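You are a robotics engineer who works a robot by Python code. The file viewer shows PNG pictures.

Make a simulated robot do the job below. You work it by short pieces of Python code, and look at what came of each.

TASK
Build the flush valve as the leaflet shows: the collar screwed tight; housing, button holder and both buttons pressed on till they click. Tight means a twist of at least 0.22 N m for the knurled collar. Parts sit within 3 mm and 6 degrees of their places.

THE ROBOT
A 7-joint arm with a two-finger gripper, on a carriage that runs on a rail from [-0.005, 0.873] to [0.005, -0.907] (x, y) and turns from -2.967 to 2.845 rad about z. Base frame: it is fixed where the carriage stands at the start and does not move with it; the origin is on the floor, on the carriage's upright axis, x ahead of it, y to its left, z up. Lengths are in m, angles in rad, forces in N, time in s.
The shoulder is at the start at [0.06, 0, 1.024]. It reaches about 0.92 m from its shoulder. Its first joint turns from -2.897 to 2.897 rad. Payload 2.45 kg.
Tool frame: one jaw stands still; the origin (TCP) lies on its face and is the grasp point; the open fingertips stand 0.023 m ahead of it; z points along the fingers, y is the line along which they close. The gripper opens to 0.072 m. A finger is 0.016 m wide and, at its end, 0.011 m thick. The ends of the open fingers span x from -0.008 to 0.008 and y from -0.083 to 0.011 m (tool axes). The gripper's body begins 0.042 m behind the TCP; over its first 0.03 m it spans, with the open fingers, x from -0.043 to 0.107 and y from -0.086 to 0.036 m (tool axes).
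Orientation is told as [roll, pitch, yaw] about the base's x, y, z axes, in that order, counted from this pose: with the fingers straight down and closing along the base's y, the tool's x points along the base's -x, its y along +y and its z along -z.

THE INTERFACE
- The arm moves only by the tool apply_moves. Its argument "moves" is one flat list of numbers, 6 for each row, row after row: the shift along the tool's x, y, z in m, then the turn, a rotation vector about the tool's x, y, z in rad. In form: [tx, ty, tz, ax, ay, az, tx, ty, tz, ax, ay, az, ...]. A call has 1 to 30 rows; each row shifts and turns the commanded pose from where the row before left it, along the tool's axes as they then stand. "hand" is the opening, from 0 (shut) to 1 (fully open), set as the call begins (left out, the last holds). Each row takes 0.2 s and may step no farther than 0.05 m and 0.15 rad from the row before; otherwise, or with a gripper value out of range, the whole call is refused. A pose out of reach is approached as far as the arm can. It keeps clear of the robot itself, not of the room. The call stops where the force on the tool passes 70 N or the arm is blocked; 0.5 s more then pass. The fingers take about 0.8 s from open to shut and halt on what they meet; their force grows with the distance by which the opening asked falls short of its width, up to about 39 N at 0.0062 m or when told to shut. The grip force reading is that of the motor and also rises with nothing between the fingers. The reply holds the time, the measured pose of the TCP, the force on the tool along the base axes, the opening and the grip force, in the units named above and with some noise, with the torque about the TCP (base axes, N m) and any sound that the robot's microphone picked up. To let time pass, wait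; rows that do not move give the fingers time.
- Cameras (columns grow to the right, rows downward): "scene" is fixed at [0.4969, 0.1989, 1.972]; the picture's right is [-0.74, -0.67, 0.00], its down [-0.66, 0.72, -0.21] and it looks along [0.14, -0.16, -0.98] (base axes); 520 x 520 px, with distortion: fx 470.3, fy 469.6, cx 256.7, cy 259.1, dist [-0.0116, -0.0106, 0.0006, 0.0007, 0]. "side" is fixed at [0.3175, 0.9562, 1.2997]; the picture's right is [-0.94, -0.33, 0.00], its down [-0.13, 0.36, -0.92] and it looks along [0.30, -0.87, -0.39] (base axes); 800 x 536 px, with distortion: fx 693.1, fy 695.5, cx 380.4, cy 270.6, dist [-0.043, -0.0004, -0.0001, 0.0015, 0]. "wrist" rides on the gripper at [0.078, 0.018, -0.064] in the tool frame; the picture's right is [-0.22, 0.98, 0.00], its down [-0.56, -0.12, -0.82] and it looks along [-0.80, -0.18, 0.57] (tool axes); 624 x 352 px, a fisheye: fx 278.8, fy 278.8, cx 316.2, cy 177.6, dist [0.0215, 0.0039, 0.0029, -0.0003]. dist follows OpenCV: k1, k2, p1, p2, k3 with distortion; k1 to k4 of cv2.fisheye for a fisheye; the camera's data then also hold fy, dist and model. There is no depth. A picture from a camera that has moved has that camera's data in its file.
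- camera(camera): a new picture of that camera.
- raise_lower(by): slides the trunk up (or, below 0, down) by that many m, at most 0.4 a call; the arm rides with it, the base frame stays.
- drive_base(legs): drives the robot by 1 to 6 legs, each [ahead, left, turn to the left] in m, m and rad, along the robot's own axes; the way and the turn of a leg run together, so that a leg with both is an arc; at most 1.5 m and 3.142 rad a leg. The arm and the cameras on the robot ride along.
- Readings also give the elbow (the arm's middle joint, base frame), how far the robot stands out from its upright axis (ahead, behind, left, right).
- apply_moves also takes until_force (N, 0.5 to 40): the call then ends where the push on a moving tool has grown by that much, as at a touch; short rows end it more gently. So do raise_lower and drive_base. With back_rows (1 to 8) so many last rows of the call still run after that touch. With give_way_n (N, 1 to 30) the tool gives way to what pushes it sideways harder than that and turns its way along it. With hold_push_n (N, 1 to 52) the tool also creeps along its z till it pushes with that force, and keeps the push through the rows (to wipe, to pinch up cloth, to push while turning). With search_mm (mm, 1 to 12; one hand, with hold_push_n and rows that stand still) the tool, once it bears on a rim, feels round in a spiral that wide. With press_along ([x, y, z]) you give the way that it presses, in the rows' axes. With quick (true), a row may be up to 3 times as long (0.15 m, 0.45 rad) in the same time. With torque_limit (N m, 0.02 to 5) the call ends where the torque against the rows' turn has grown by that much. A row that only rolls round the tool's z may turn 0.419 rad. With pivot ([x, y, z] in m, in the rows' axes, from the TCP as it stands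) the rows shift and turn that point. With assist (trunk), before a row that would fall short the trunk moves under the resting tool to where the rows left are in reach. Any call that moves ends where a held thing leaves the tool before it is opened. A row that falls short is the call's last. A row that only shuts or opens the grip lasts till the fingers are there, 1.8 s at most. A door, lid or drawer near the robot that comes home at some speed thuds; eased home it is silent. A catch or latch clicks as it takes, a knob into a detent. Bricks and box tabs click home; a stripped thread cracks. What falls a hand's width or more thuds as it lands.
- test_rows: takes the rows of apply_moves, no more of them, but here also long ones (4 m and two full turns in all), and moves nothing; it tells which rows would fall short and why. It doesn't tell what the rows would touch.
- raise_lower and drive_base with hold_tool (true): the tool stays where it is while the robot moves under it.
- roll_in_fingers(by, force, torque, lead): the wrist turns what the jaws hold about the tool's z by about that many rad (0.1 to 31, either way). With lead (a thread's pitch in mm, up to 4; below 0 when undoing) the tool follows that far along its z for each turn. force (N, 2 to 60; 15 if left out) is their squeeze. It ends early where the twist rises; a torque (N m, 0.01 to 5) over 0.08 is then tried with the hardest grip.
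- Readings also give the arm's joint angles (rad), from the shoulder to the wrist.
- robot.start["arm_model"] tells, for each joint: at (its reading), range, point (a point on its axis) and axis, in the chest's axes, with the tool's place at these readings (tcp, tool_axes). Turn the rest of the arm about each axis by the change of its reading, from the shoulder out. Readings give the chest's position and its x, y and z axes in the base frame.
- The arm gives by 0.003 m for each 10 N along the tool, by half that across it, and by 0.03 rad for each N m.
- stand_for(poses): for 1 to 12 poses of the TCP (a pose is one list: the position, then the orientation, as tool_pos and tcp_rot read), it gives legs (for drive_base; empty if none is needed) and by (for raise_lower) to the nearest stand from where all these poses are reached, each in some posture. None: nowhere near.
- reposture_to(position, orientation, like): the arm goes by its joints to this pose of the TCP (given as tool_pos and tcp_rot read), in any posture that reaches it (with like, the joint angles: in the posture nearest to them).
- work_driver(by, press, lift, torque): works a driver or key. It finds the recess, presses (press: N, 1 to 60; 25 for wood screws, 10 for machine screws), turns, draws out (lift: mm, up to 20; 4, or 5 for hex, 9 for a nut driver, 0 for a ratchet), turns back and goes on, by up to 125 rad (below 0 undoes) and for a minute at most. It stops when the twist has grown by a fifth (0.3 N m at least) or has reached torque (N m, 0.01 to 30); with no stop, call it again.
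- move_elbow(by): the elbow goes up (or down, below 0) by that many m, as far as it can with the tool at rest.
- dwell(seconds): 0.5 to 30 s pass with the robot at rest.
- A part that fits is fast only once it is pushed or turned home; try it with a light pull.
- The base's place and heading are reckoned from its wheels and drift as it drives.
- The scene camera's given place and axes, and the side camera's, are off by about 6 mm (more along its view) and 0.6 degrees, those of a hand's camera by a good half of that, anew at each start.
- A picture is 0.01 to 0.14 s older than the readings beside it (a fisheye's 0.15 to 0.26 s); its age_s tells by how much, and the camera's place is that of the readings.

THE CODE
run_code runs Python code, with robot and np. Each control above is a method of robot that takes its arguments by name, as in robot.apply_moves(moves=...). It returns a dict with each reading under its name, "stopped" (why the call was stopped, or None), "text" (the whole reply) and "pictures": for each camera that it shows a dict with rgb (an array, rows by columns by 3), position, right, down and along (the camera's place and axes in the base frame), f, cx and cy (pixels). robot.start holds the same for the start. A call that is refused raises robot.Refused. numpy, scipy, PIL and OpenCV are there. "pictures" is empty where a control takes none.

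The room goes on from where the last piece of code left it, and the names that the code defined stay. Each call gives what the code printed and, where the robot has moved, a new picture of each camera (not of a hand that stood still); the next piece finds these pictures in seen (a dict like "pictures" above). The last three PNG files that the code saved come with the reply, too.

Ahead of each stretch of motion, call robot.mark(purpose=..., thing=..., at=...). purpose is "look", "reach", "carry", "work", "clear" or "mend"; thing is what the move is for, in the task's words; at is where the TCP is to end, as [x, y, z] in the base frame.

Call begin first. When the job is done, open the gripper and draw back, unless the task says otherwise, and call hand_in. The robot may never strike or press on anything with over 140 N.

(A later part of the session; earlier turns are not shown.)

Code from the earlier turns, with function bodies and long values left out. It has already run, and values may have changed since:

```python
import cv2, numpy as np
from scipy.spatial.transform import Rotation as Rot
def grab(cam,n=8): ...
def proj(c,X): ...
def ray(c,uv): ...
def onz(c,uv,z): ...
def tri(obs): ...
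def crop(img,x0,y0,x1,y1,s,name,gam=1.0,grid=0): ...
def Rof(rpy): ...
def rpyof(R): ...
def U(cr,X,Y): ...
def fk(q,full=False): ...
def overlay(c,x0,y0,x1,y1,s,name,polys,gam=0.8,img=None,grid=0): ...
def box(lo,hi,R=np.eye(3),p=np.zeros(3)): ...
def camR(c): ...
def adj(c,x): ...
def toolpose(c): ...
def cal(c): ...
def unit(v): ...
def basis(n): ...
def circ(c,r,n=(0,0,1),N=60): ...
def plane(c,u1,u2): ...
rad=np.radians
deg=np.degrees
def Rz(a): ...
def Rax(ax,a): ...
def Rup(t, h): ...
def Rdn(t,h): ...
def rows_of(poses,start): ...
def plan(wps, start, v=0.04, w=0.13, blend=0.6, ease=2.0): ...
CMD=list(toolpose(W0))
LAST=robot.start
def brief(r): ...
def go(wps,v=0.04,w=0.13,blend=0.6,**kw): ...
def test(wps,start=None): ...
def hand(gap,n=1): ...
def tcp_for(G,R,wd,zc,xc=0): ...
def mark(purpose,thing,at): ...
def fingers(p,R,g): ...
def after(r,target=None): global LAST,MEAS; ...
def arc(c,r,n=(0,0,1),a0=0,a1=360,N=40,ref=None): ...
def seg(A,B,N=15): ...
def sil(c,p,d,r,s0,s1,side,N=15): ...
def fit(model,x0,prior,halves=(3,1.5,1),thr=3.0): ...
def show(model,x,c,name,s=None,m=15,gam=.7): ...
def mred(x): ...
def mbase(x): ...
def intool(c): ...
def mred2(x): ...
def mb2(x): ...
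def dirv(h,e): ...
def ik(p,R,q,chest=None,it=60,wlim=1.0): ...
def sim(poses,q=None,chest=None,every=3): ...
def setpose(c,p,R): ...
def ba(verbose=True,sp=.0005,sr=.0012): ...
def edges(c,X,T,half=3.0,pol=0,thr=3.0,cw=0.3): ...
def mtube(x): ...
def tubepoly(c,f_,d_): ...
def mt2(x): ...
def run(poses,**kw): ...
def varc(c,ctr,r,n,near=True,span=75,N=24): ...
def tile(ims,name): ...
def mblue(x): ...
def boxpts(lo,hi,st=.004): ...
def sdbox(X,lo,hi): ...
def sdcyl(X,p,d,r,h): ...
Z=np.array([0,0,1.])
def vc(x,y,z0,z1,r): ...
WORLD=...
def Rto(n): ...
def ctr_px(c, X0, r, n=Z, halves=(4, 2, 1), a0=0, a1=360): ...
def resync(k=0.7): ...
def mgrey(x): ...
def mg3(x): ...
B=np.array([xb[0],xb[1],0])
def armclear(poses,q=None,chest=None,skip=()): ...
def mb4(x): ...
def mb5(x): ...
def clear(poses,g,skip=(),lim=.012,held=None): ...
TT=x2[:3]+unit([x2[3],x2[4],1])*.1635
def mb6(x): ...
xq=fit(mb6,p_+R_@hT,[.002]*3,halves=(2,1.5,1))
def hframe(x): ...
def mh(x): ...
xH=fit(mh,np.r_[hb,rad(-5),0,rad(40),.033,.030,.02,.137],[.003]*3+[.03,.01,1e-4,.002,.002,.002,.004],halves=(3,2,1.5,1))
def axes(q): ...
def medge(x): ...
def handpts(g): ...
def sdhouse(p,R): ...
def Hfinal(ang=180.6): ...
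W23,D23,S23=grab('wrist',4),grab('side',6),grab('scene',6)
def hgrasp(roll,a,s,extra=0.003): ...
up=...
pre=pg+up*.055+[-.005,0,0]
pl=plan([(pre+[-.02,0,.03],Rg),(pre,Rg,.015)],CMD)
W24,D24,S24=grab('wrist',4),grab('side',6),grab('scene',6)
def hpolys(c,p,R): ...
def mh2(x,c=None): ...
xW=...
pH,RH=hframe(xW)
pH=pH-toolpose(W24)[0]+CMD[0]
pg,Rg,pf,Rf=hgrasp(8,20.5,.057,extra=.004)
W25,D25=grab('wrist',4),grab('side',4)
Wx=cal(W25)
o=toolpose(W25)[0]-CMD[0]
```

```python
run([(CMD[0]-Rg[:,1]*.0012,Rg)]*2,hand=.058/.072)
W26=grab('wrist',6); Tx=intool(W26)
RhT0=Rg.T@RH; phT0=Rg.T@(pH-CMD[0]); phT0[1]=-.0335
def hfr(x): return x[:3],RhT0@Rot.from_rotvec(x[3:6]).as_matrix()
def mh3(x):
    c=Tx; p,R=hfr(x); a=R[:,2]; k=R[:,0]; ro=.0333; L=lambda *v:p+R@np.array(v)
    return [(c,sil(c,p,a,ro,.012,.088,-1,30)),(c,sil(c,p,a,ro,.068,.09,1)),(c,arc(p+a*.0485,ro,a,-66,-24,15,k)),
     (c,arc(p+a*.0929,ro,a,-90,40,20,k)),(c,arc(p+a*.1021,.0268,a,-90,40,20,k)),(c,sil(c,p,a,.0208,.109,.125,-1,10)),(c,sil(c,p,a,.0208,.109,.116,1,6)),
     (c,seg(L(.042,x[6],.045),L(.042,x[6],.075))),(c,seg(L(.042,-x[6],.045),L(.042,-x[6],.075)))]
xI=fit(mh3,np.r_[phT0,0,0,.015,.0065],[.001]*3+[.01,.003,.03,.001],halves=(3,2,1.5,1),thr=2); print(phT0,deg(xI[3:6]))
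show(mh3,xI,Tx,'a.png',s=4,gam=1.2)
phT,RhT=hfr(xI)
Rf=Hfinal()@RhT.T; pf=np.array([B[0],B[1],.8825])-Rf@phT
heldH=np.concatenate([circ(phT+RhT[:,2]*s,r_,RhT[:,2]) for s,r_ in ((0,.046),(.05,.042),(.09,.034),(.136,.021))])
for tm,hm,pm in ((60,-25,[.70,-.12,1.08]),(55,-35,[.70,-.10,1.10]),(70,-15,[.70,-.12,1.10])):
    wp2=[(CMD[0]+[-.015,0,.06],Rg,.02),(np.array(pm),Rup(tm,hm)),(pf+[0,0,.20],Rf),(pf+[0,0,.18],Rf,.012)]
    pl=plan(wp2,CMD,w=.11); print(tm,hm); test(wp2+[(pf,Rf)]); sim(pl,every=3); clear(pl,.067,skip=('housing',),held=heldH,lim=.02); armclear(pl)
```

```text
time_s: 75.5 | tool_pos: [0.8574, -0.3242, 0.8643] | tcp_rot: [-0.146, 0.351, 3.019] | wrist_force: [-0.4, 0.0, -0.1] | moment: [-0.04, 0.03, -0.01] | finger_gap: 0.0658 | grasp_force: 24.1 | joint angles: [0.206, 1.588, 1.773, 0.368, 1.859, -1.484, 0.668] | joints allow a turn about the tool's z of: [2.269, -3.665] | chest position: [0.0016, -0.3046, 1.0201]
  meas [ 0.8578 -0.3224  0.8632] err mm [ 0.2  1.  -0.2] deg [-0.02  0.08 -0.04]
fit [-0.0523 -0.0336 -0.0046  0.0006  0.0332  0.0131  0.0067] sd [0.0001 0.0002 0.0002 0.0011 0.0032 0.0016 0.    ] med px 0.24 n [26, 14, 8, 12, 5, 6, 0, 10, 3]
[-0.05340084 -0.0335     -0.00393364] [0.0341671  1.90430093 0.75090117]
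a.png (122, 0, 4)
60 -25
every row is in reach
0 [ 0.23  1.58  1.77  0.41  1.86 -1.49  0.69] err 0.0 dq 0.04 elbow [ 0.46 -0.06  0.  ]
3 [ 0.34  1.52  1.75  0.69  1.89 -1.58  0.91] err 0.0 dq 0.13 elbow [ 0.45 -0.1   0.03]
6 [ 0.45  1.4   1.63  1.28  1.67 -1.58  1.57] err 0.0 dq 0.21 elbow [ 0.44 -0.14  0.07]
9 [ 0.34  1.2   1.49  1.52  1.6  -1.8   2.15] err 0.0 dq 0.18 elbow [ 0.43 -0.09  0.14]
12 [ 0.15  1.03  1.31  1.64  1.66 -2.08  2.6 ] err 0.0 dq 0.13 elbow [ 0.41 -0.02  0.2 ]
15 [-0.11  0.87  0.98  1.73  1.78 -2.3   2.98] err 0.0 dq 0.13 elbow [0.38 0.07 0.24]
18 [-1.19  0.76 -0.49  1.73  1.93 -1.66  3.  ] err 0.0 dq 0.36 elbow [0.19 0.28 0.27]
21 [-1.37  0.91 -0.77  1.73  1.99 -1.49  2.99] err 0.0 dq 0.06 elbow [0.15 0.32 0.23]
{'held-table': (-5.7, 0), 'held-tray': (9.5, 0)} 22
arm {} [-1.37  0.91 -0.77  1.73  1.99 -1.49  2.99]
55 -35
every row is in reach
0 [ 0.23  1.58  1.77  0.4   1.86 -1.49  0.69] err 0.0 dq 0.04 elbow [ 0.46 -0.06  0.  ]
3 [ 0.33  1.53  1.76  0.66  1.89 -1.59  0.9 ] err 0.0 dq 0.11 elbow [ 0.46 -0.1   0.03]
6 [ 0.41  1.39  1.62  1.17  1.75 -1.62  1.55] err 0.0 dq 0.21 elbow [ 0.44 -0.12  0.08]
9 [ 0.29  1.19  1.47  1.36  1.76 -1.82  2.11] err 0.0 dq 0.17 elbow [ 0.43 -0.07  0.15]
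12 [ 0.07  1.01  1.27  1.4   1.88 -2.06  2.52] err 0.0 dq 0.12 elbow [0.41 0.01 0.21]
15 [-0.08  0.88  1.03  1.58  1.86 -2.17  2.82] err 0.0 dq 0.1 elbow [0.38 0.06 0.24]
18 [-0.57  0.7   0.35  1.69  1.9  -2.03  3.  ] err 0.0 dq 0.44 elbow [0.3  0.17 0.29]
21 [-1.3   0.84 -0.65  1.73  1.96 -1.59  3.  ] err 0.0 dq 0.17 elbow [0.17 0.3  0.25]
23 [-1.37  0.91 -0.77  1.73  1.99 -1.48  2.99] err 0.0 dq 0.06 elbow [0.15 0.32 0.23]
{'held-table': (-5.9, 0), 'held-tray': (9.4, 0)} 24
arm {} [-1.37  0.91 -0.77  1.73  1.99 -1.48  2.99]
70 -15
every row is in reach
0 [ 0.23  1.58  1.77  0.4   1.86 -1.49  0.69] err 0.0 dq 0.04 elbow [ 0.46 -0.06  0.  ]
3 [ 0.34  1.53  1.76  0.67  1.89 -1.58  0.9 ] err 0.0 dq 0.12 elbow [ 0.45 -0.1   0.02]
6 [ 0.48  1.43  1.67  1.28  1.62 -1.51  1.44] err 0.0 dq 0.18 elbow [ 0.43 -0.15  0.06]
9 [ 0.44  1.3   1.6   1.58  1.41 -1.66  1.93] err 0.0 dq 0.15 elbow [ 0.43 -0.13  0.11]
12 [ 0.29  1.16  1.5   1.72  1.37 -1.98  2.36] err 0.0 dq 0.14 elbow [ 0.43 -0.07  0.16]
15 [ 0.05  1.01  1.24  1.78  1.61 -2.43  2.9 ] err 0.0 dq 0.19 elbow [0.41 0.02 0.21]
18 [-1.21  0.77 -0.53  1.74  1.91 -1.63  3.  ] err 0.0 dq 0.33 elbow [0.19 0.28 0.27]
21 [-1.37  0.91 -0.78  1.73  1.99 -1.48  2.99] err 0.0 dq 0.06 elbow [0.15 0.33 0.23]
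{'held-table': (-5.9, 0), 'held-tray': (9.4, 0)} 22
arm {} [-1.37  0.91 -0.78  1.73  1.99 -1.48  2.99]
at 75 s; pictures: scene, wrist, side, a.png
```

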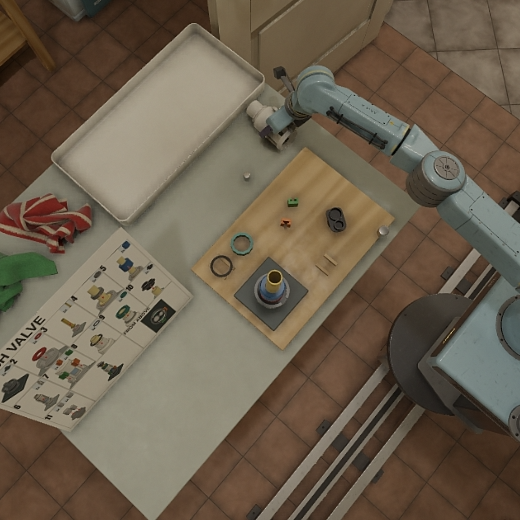

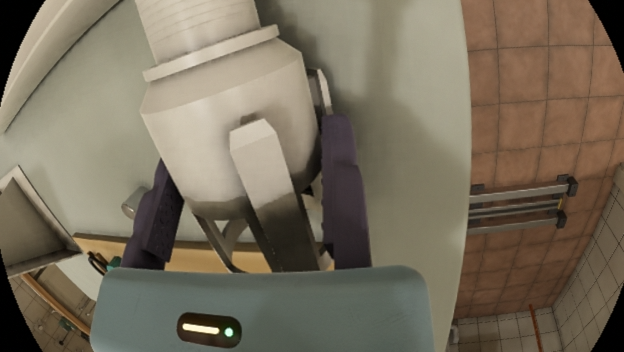

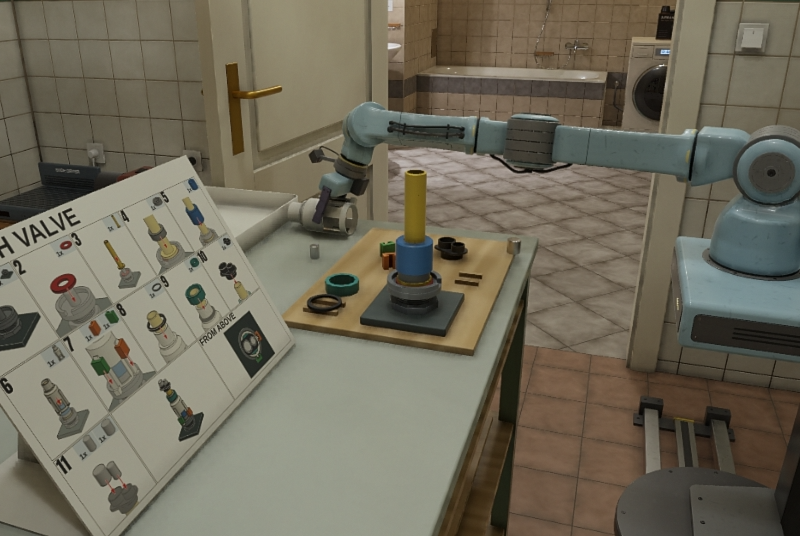

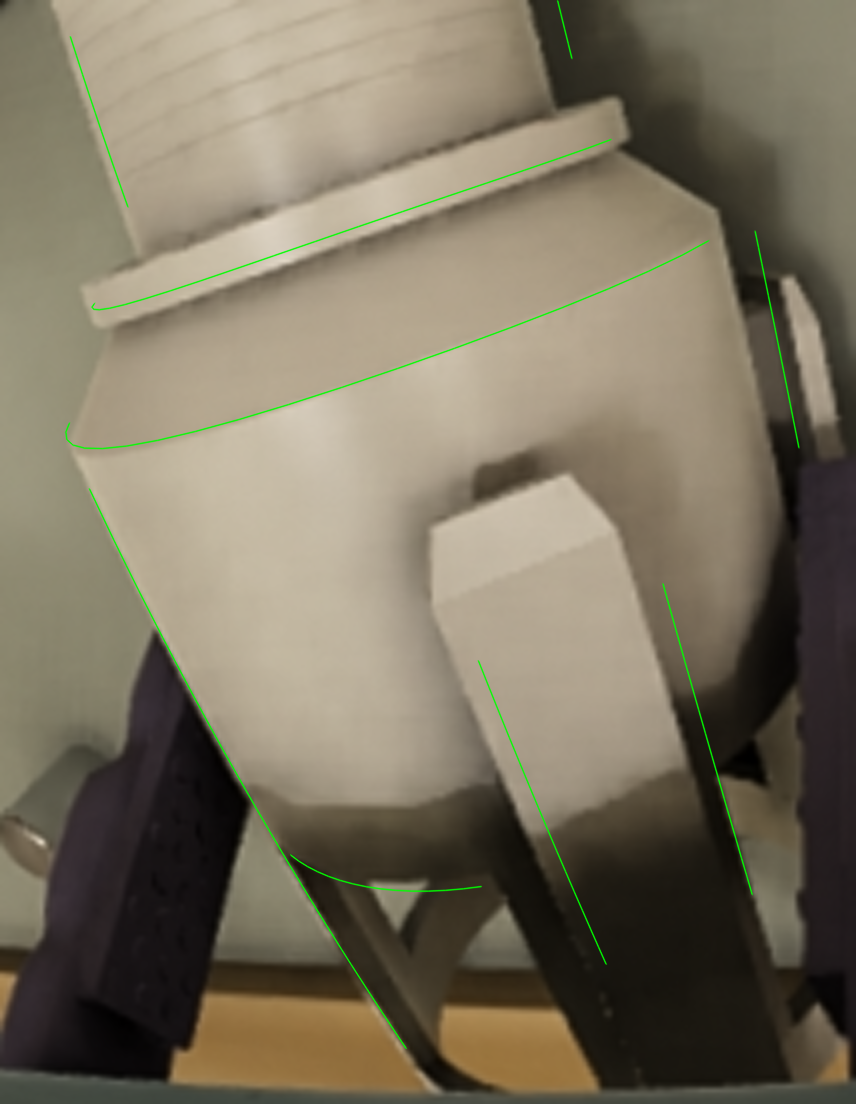

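```python
phT,RhT=phT0,RhT0@Rz(1.0)
Rf=Hfinal()@RhT.T; pf=np.array([B[0],B[1],.8825])-Rf@phT
wp2=[(CMD[0]+[-.015,0,.06],Rg,.02),(np.array([.70,-.12,1.08]),Rup(60,-25)),(pf+[0,0,.205],Rf),(pf+[0,0,.18],Rf,.012)]
pl=plan(wp2,CMD,w=.11)
mark('carry','housing',pf)
run(pl); print(LAST['elbow'])
W27,D27,S27=grab('wrist',6),grab('side',6),grab('scene',6); Tx=intool(W27)
xI=fit(mh3,np.r_[phT0,0,0,.015,.0065],[.001]*3+[.01,.005,.03,.001],halves=(3,2,1.5,1),thr=2); print(phT0,deg(xI[3:6]))
show(mh3,xI,Tx,'a.png',s=4,gam=1.2)
p_,R_=CMD[0]+CMD[1]@phT,CMD[1]@RhT; Sx,Dx=cal(S27),cal(D27)
tile([overlay(Dx,370,50,490,200,6,None,hpolys(Dx,p_,R_)),overlay(Sx,245,235,315,310,12,None,hpolys(Sx,p_,R_))],'b.png')
```

```text
time_s: 81.3 | tool_pos: [0.5488, 0.0195, 1.1146] | tcp_rot: [-3.135, 1.22, -0.527] | wrist_force: [-0.4, 0.3, -0.6] | moment: [-0.01, 0.0, -0.01] | finger_gap: 0.0655 | grasp_force: 38.1 | joint angles: [-1.417, 0.949, -0.836, 1.731, 2.018, -1.459, 2.998] | joints allow a turn about the tool's z of: [0.0, -6.283] | chest position: [0.0024, -0.3047, 1.0228]
  meas [0.5501 0.0199 1.1151] err mm [ 0.1 -0.5  1.1] deg [ 0.24  0.09 -0.02]
[0.149, 0.0307, 1.2355]
fit [-0.0546 -0.0329 -0.0038  0.0093  0.0029 -0.0004  0.007 ] sd [0.     0.0001 0.0001 0.0007 0.0019 0.001  0.    ] med px 0.14 n [29, 15, 12, 20, 19, 9, 6, 15, 15]
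[-0.05340084 -0.0335     -0.00393364] [ 0.53487844  0.1643213  -0.0217156 ]
a.png (128, 0, 4)
at 81 s; pictures: scene, wrist, side, a.png, b.png
```

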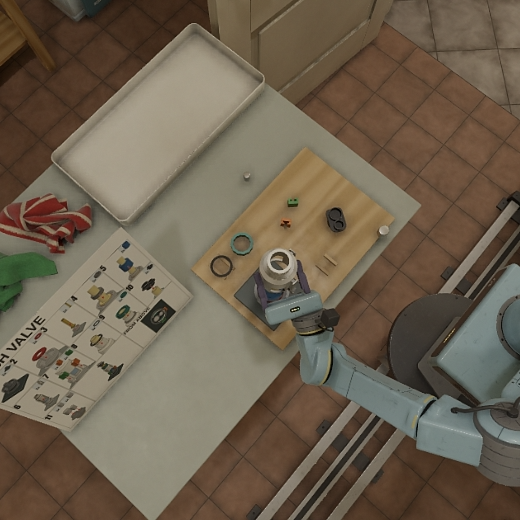

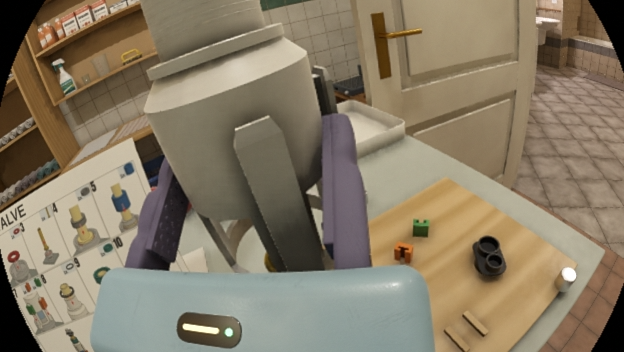

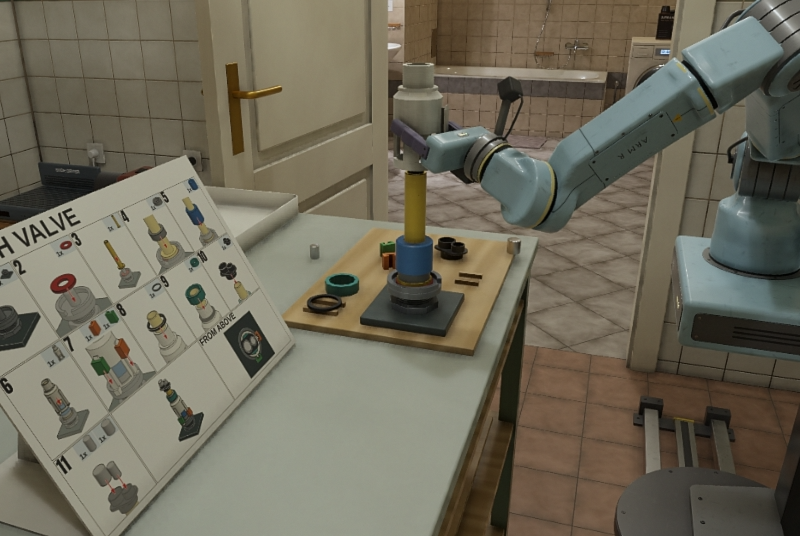

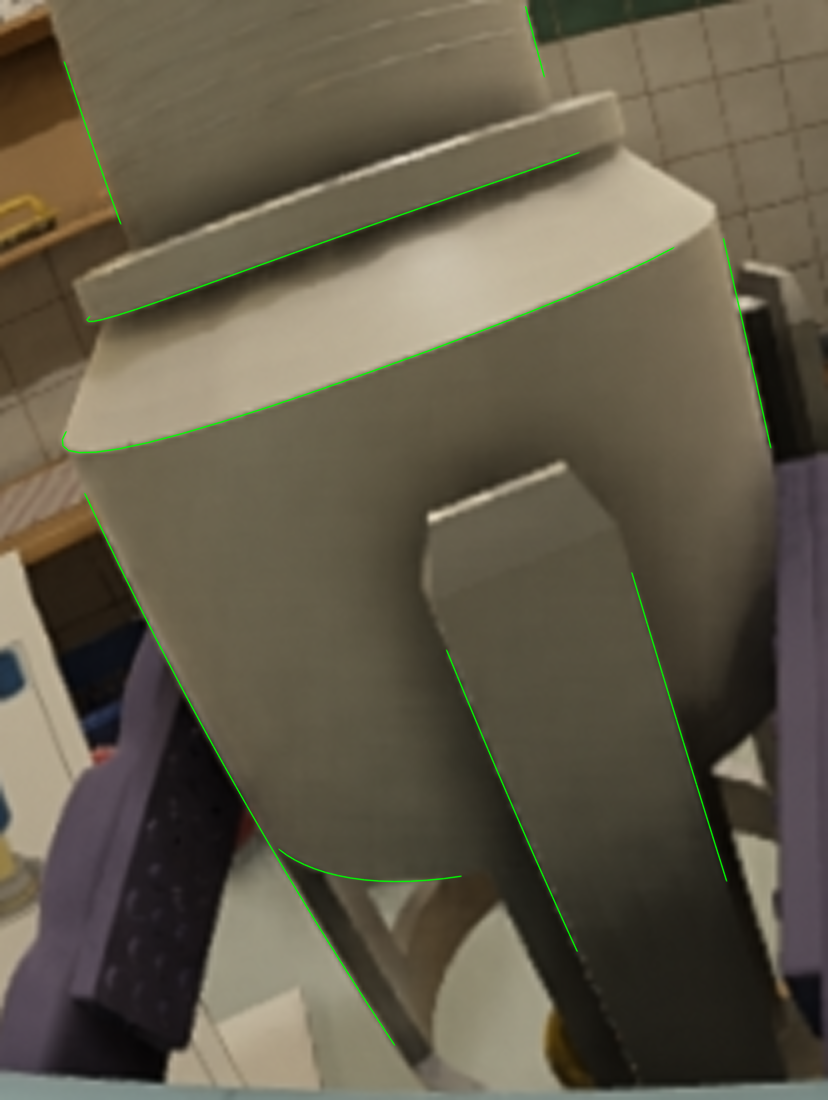

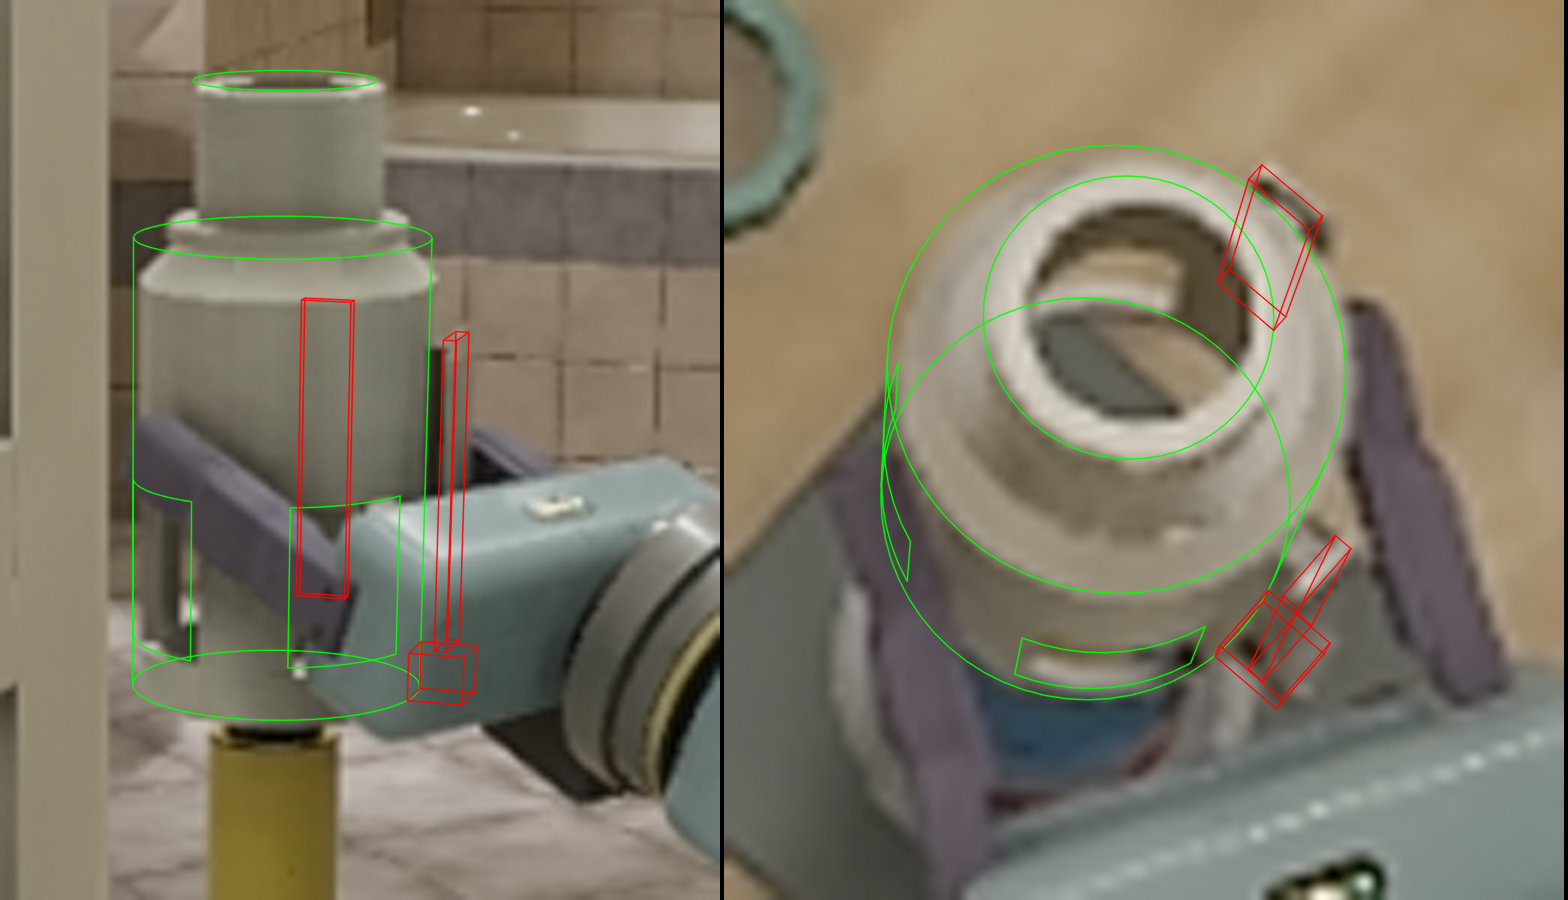

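```python
phT,RhT=hfr(xI*np.array([1,1,1,.5,.5,1]))
Rf=Hfinal(180.6)@RhT.T; pf=np.array([B[0]+.0008,B[1]-.0004,.8825])-Rf@phT
Sx,Dx=cal(S23),cal(D23)
def mt3(x): return [(Dx,sil(Dx,x,Z,.015,-.04,-.004,1)),(Dx,sil(Dx,x,Z,.015,-.04,-.004,-1)),(Sx,arc(x,.0122)),(Dx,arc(x,.0122,Z,a0=20,a1=180))]
TT=fit(mt3,TT,[.002]*3,halves=(1.5,1))
pl=plan([(pf+[0,0,.088],Rf)],CMD,v=.018); sim(pl+[(pf,Rf)])
run(pl); print(LAST['elbow'])
W28,D28,S28=grab('wrist',4),grab('side',8),grab('scene',8); Sx,Dx=cal(S28),cal(D28)
p_,R_=CMD[0]+CMD[1]@phT,CMD[1]@RhT; print(p_)
def mh4(x):
    a=unit([x[3],x[4],1]); p=x[:3]-a*.11
    return [(Dx,sil(Dx,p,a,x[5],.11,.132,1)),(Dx,sil(Dx,p,a,x[5],.11,.132,-1)),(Dx,sil(Dx,p,a,x[7],.07,.09,1,8)),(Dx,sil(Dx,p,a,x[7],.07,.09,-1,8)),(Sx,arc(p+a*.136,x[6],a)),(Dx,varc(Dx,p+a*.136,x[5],a,False,50))]
xq=fit(mh4,np.r_[p_+Z*.11,0,0,.0208,.0158,.0333],[.002]*3+[.004,.004,.001,.001,.001],halves=(2,1.5,1)); print('off',(xq[:3]-TT)*1e3)
tile([show(mh4,xq,Dx,None,s=7,m=45),overlay(Sx,255,250,300,305,16,None,[(circ(TT,.0122),(255,0,0)),mh4(xq)[4][1][0]])],'b.png')
```

```text
Traceback (most recent call last):
  File "code54", line 2, in <module>
    phT,RhT=hfr(xI*np.array([1,1,1,.5,.5,1]))
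                ~~^~~~~~~~~~~~~~~~~~~~~~~~~~
ValueError: operands could not be broadcast together with shapes (7,) (6,)
at 81 s; pictures: none, as the robot has not moved
```

```python
phT,RhT=hfr(xI[:6]*np.array([1,1,1,.5,.5,1]))
Rf=Hfinal(180.6)@RhT.T; pf=np.array([B[0]+.0008,B[1]-.0004,.8825])-Rf@phT
Sx,Dx=cal(S23),cal(D23)
def mt3(x): return [(Dx,sil(Dx,x,Z,.015,-.04,-.004,1)),(Dx,sil(Dx,x,Z,.015,-.04,-.004,-1)),(Sx,arc(x,.0122)),(Dx,arc(x,.0122,Z,a0=20,a1=180))]
TT=fit(mt3,TT,[.002]*3,halves=(1.5,1))
pl=plan([(pf+[0,0,.088],Rf)],CMD,v=.018); sim(pl+[(pf,Rf)])
run(pl); print(LAST['elbow'])
W28,D28,S28=grab('wrist',4),grab('side',8),grab('scene',8); Sx,Dx=cal(S28),cal(D28)
p_,R_=CMD[0]+CMD[1]@phT,CMD[1]@RhT; print(p_)
def mh4(x):
    a=unit([x[3],x[4],1]); p=x[:3]-a*.11
    return [(Dx,sil(Dx,p,a,x[5],.11,.132,1)),(Dx,sil(Dx,p,a,x[5],.11,.132,-1)),(Dx,sil(Dx,p,a,x[7],.07,.09,1,8)),(Dx,sil(Dx,p,a,x[7],.07,.09,-1,8)),(Sx,arc(p+a*.136,x[6],a)),(Dx,varc(Dx,p+a*.136,x[5],a,False,50))]
xq=fit(mh4,np.r_[p_+Z*.11,0,0,.0208,.0158,.0333],[.002]*3+[.004,.004,.001,.001,.001],halves=(2,1.5,1)); print('off',(xq[:3]-TT)*1e3)
tile([show(mh4,xq,Dx,None,s=7,m=45),overlay(Sx,255,250,300,305,16,None,[(circ(TT,.0122),(255,0,0)),mh4(xq)[4][1][0]])],'b.png')
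```

```text
fit [0.5801 0.0413 1.0514] sd [0.0001 0.0002 0.0001] med px 0.09 n [15, 15, 40, 40]
0 [-1.44  1.   -0.9   1.73  2.03 -1.39  2.99] err 0.0 dq 0.07 elbow [0.13 0.35 0.2 ]
3 [-1.53  1.22 -1.09  1.74  2.12 -1.14  2.95] err 0.0 dq 0.09 elbow [0.11 0.39 0.12]
6 [-1.59  1.45 -1.26  1.73  2.29 -0.91  2.83] err 0.0 dq 0.07 elbow [0.09 0.4  0.04]
7 [-1.58  1.64 -1.23  1.66  2.47 -0.92  2.84] err 0.0 dq 0.19 elbow [ 0.09  0.4  -0.04]
time_s: 83.0 | tool_pos: [0.5505, 0.0187, 1.0238] | tcp_rot: [-3.14, 1.219, -0.514] | wrist_force: [0.2, 0.4, -0.3] | moment: [-0.02, 0.04, -0.01] | finger_gap: 0.0655 | grasp_force: 38.5 | joint angles: [-1.518, 1.281, -1.051, 1.728, 2.149, -1.162, 3.002] | joints allow a turn about the tool's z of: [0.698, -6.283] | chest position: [0.0025, -0.3045, 1.023]
  meas [0.5521 0.0204 1.0249] err mm [1.  0.4 2. ] deg [-0.13  0.06 -0.15]
[0.1194, 0.0867, 1.1207]
[0.580645  0.0412801 0.9705   ]
fit [0.5813 0.0398 1.081  0.0016 0.0009 0.0212 0.0159 0.0332] sd [0.0001 0.0002 0.0001 0.0036 0.0042 0.0001 0.0001 0.0002] med px 0.09 n [14, 15, 8, 8, 40, 24]
off [ 1.18691623 -1.56567294 29.64839479]
None (346, 83, 7)
at 83 s; pictures: scene, wrist, side, b.png
```

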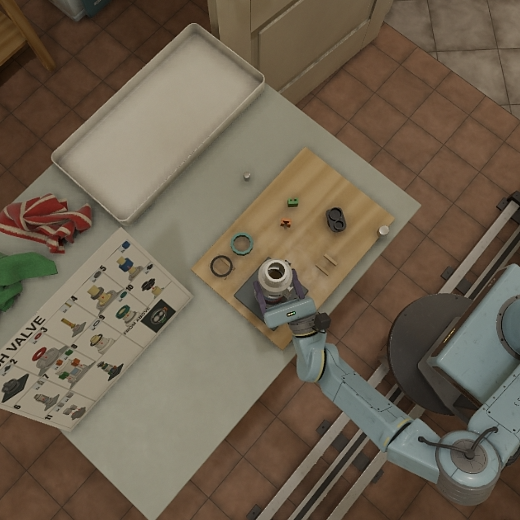

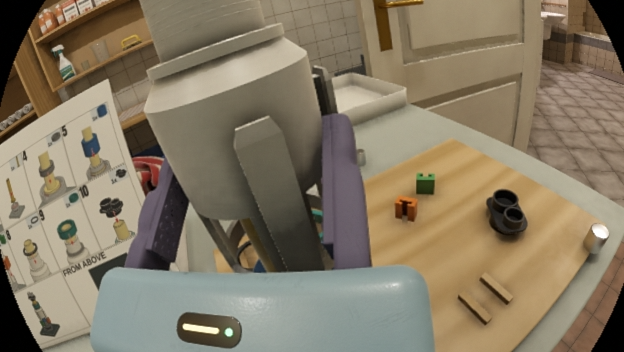

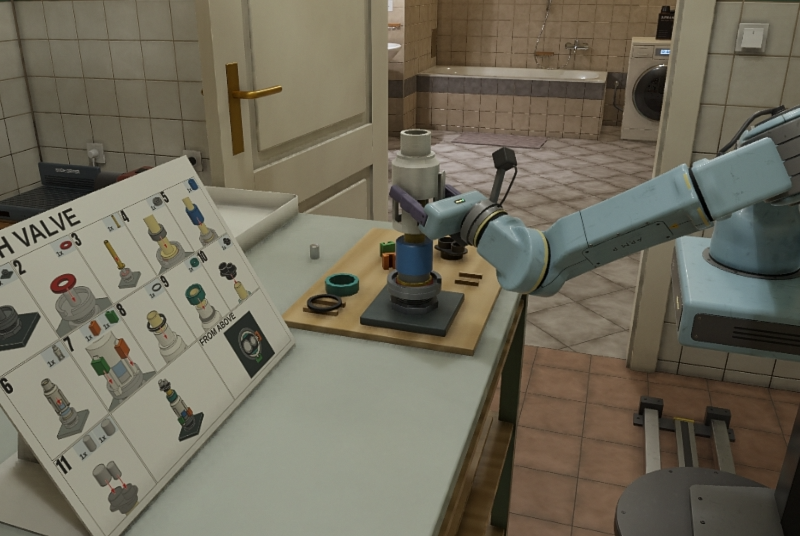

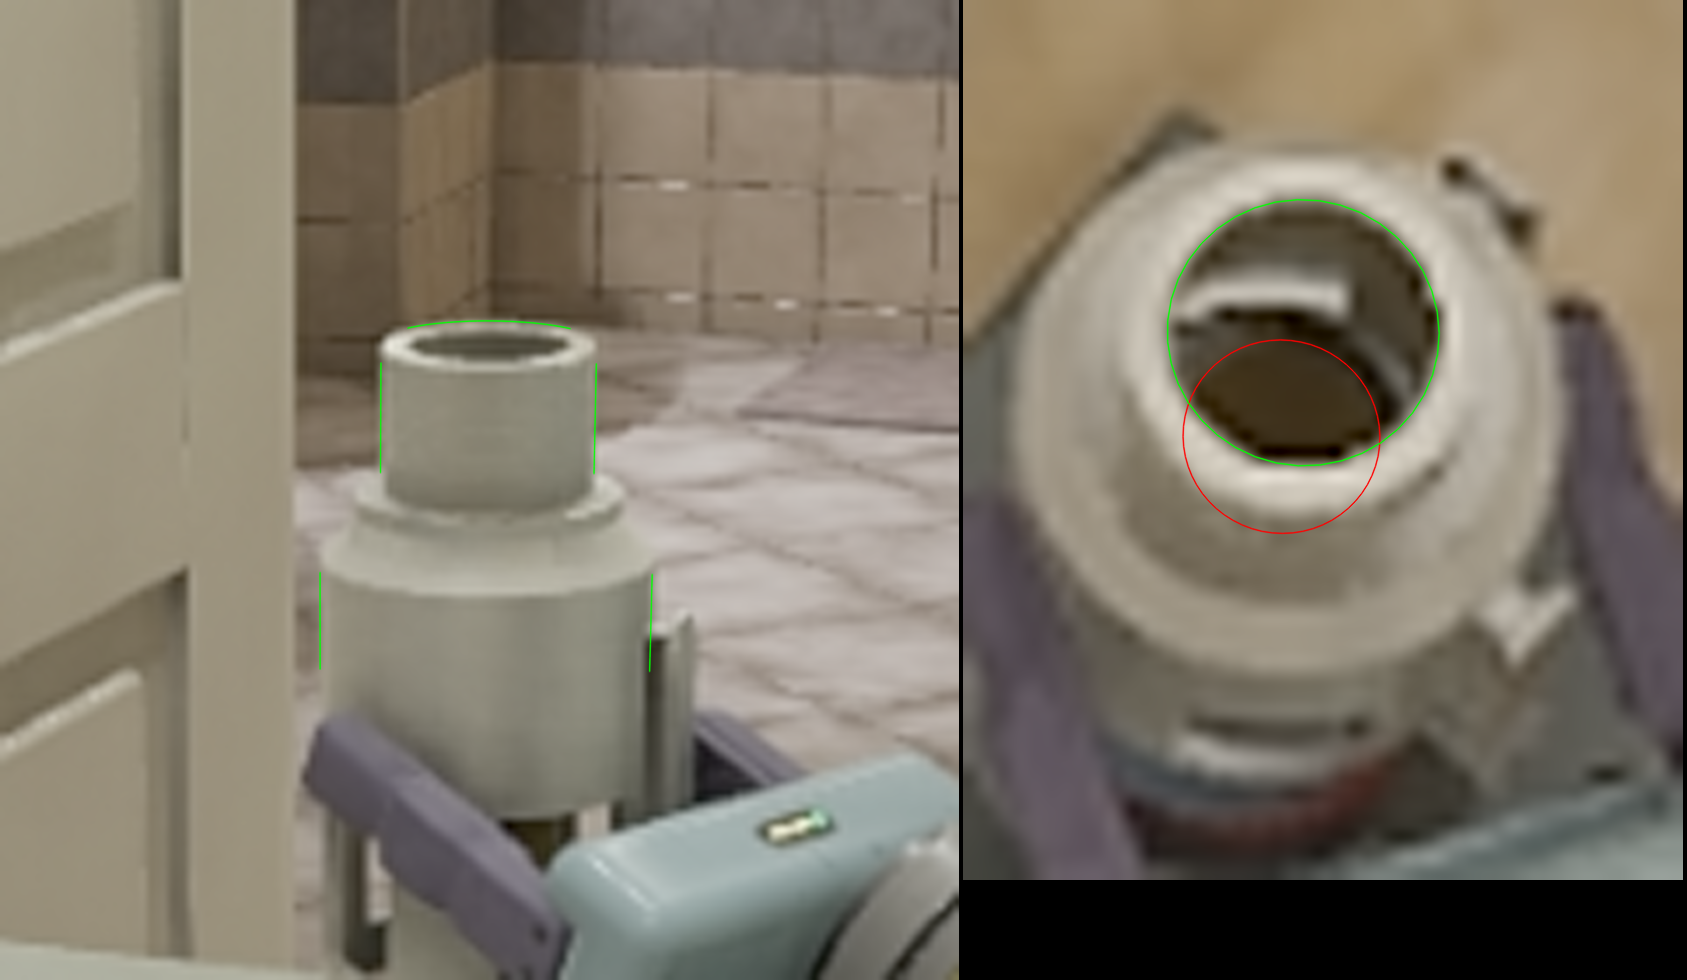

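```python
p=CMD[0]+[-.001,.0014,0]
r=go([(p+[0,0,-.003],Rf),(p+[0,0,-.075],Rf)],v=.005,blend=0,until_force=5); print(LAST['elbow'])
W29,D29,S29=grab('wrist',4),grab('side',8),grab('scene',8); Sx,Dx=cal(S29),cal(D29)
p_,R_=CMD[0]+CMD[1]@phT,CMD[1]@RhT; print(p_)
tile([overlay(Dx,370,160,590,380,5,None,hpolys(Dx,p_,R_)[:5]),overlay(Sx,245,255,310,320,11,None,hpolys(Sx,p_,R_)[3:5])],'b.png')
crop(W29,170,170,370,290,7,'a.png',.6)
```

```text
time_s: 86.7 | tool_pos: [0.5497, 0.0204, 0.9488] | tcp_rot: [-3.14, 1.219, -0.513] | wrist_force: [0.9, 0.3, -0.7] | moment: [-0.02, 0.0, -0.01] | finger_gap: 0.0655 | grasp_force: 38.7 | joint angles: [-1.567, 1.56, -1.173, 1.669, 2.381, -0.988, 2.899] | joints allow a turn about the tool's z of: [0.524, -6.283] | chest position: [0.0016, -0.3062, 1.0241]
  meas [0.5503 0.0204 0.9496] err mm [ 0.3 -0.9  1.6] deg [-0.05  0.19 -0.17]
[0.1023, 0.1007, 1.0134]
[0.579645  0.0426801 0.8955   ]
at 87 s; pictures: scene, wrist, side, b.png, a.png
```

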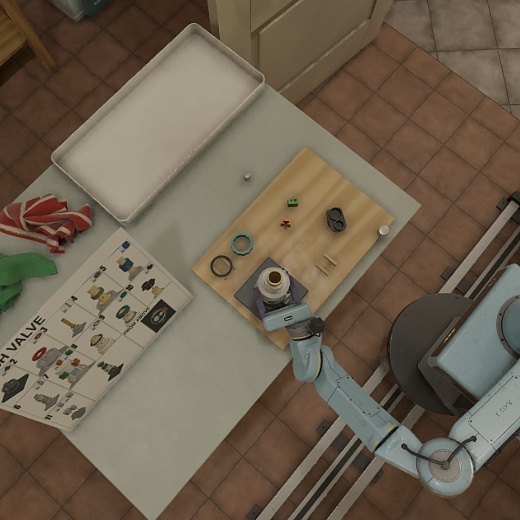

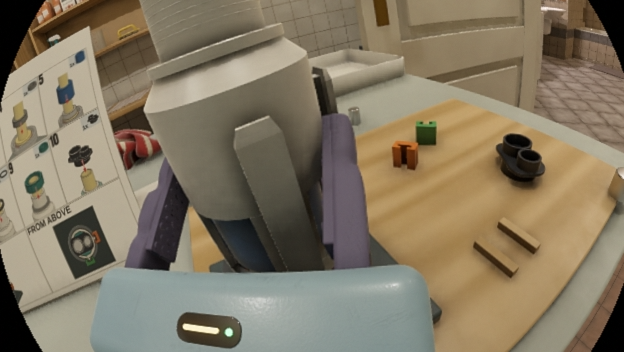

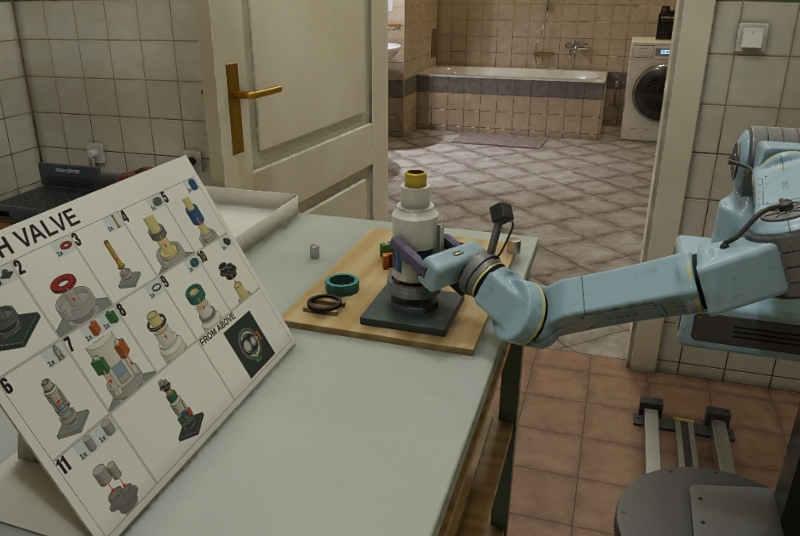

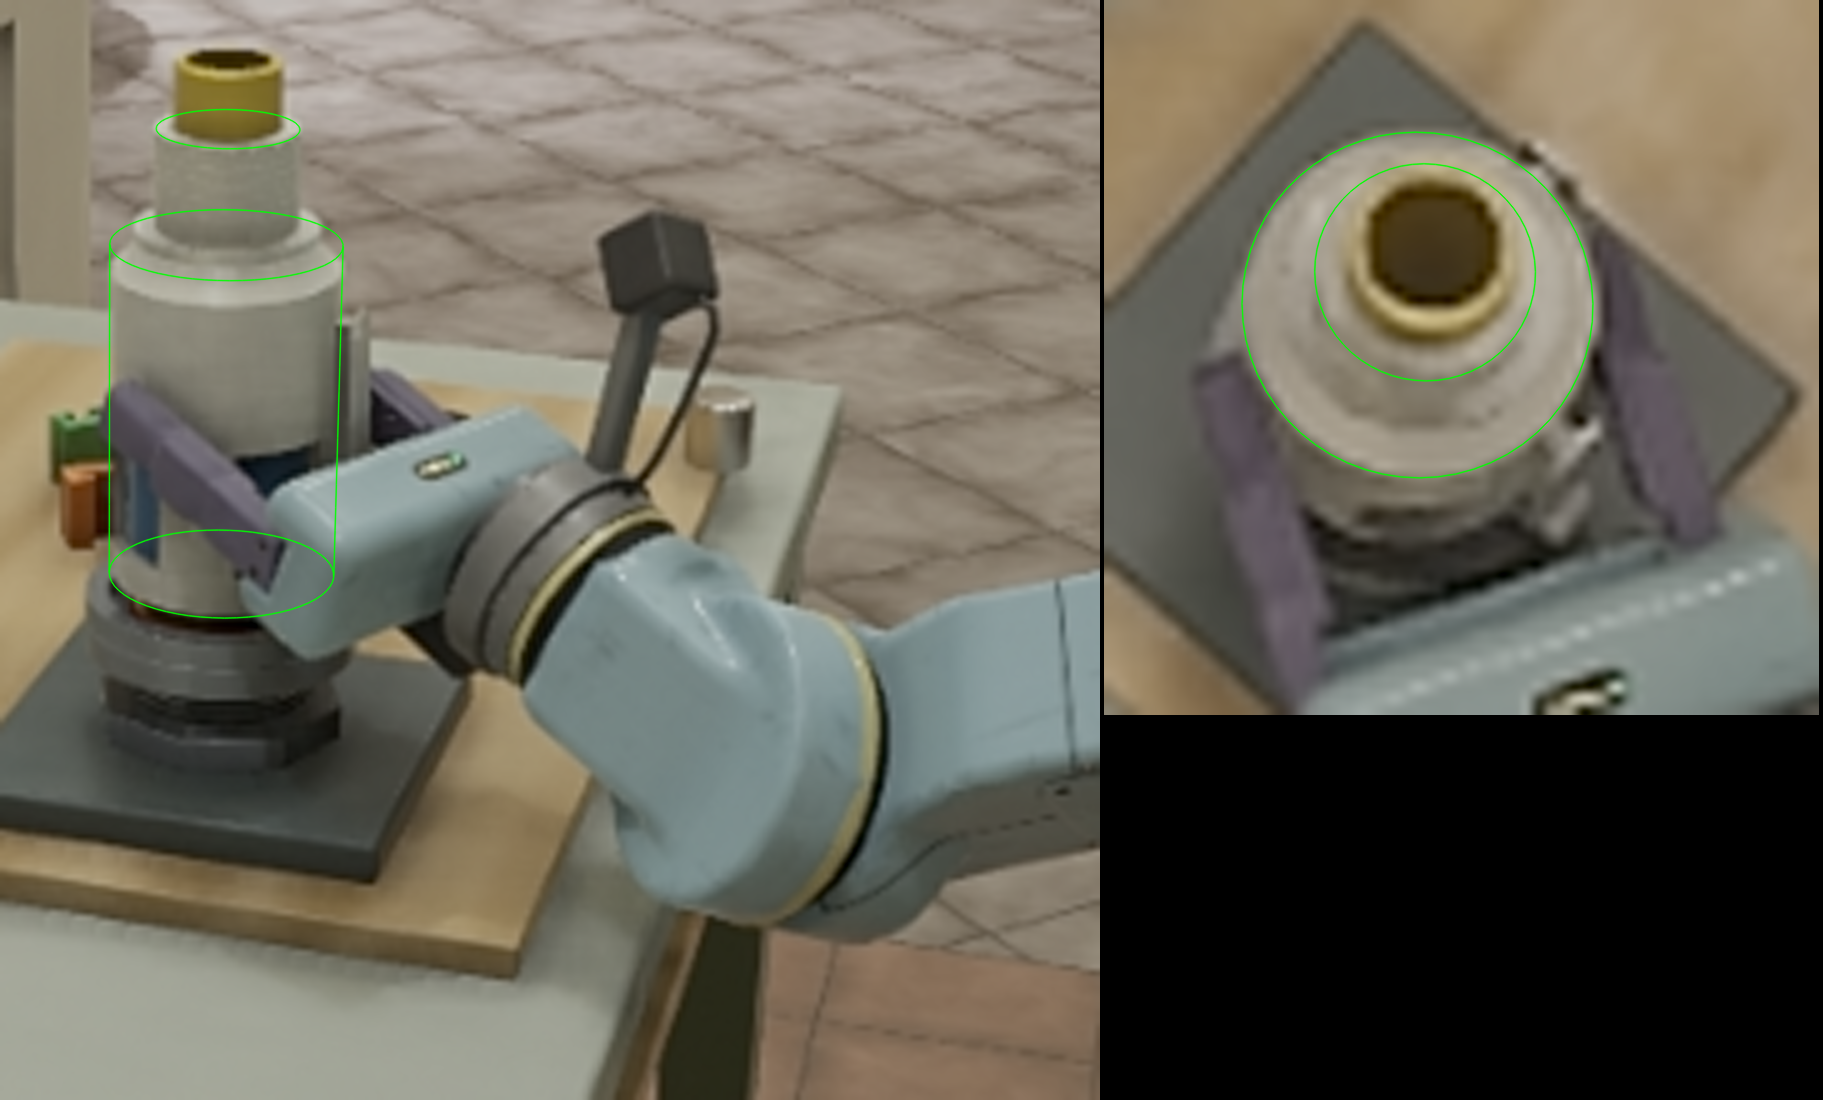

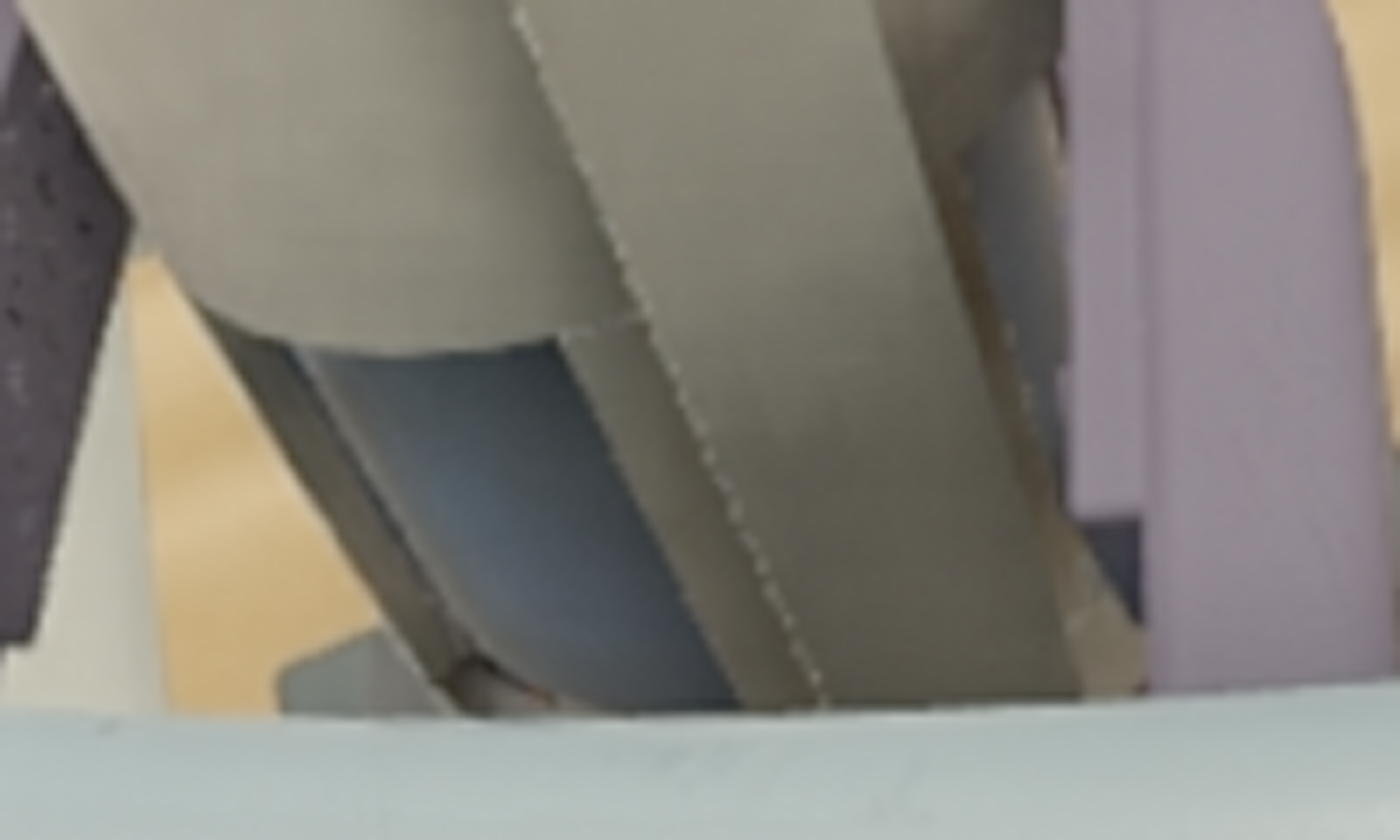

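```python
def mh5(x):
    a=unit([x[3],x[4],1]); p=x[:3]
    return [(Dx,sil(Dx,p,a,.021,.115,.132,1)),(Dx,sil(Dx,p,a,.021,.115,.132,-1)),(Dx,sil(Dx,p,a,.0332,.065,.09,1,8)),(Dx,sil(Dx,p,a,.0332,.065,.09,-1,8)),(Dx,sil(Dx,p,a,.0332,.002,.012,-1,8)),
      (Sx,arc(p+a*.093,.0332,a,-70,30)),(Dx,arc(p,.0332,a,40,110)),(Dx,arc(p+a*.093,.0332,a,40,170))]
xq=fit(mh5,np.r_[p_,0,0],[.002]*3+[.004,.004],halves=(1.5,1)); tt=fit(lambda x:[(Sx,arc(x,.0122)),(Dx,arc(x,.0122,Z,a0=20,a1=180))],TT,[.002]*3,halves=(1.5,1))
wc=CMD[0]-Rf[:,2]*.1816; a6=axes(LAST['joint angles'])[5]
Xw=np.concatenate([circ(wc+a6*s,.046,a6) for s in (-.034,0,.034)])
for dz in (0,.013,.02): print(dz,WORLD['table'](Xw-Z*dz).min(),WORLD['board'](Xw-Z*dz).min())
```

```text
fit [ 0.5791  0.0422  0.8954  0.0139 -0.02  ] sd [0.0003 0.0003 0.0001 0.0027 0.0038] med px 0.12 n [10, 13, 6, 8, 7, 40, 40, 40]
fit [0.58   0.0413 1.0513] sd [0.0001 0.0002 0.0001] med px 0.09 n [40, 40]
0 0.030021521181689083 0.03331098914169669
0.013 0.019988133249546722 0.02377119171342519
0.02 0.015257986903545906 0.01961270484043689
at 87 s; pictures: none, as the robot has not moved
```

```python
p=CMD[0]+[.0004,-.0004,0]
r=go([(p+[0,0,-.002],Rf),(p+[0,0,-.015],Rf)],v=.002,blend=0,until_force=6)
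print(CMD[0]+CMD[1]@phT)
D30,S30=grab('side',8),grab('scene',8); Sx,Dx=cal(S30),cal(D30)
p_,R_=CMD[0]+CMD[1]@phT,CMD[1]@RhT
xq=fit(mh5,np.r_[p_,0,0],[.002]*3+[.004,.004],halves=(1.5,1))
tile([crop(D30,370,160,480,320,6,None,.7),crop(S30,245,255,310,320,13,None,.7)],'b.png')
```

```text
time_s: 89.1 | tool_pos: [0.5498, 0.0197, 0.9352] | tcp_rot: [-3.128, 1.217, -0.502] | wrist_force: [-0.7, -0.2, -0.6] | moment: [0.01, 0.03, 0.0] | finger_gap: 0.0655 | grasp_force: 38.4 | joint angles: [-1.562, 1.585, -1.162, 1.653, 2.405, -1.002, 2.909] | joints allow a turn about the tool's z of: [0.524, -6.283] | chest position: [0.0017, -0.3062, 1.0241] | stopped in row 8: the force on the tool changed by as much as was asked; the commanded pose now lies on the row's line, as far along as the tool got
  meas [0.5515 0.0218 0.936 ] err mm [1.  0.9 3. ] deg [ 0.04 -0.19 -0.29]
  STOP: stopped in row 8: the force on the tool changed by as much as was asked; the commanded pose now lies on the row's line, as far along as the tool got [0.5515 0.0218 0.936 ]
  CMD [0.5505 0.021  0.9356]
[0.580045   0.0422801  0.88314746]
fit [0.5802 0.0398 0.8835 0.0003 0.0069] sd [0.0003 0.0004 0.0002 0.0027 0.0042] med px 0.15 n [13, 10, 8, 8, 6, 40, 18, 40]
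at 89 s; pictures: scene, wrist, side, b.png
```

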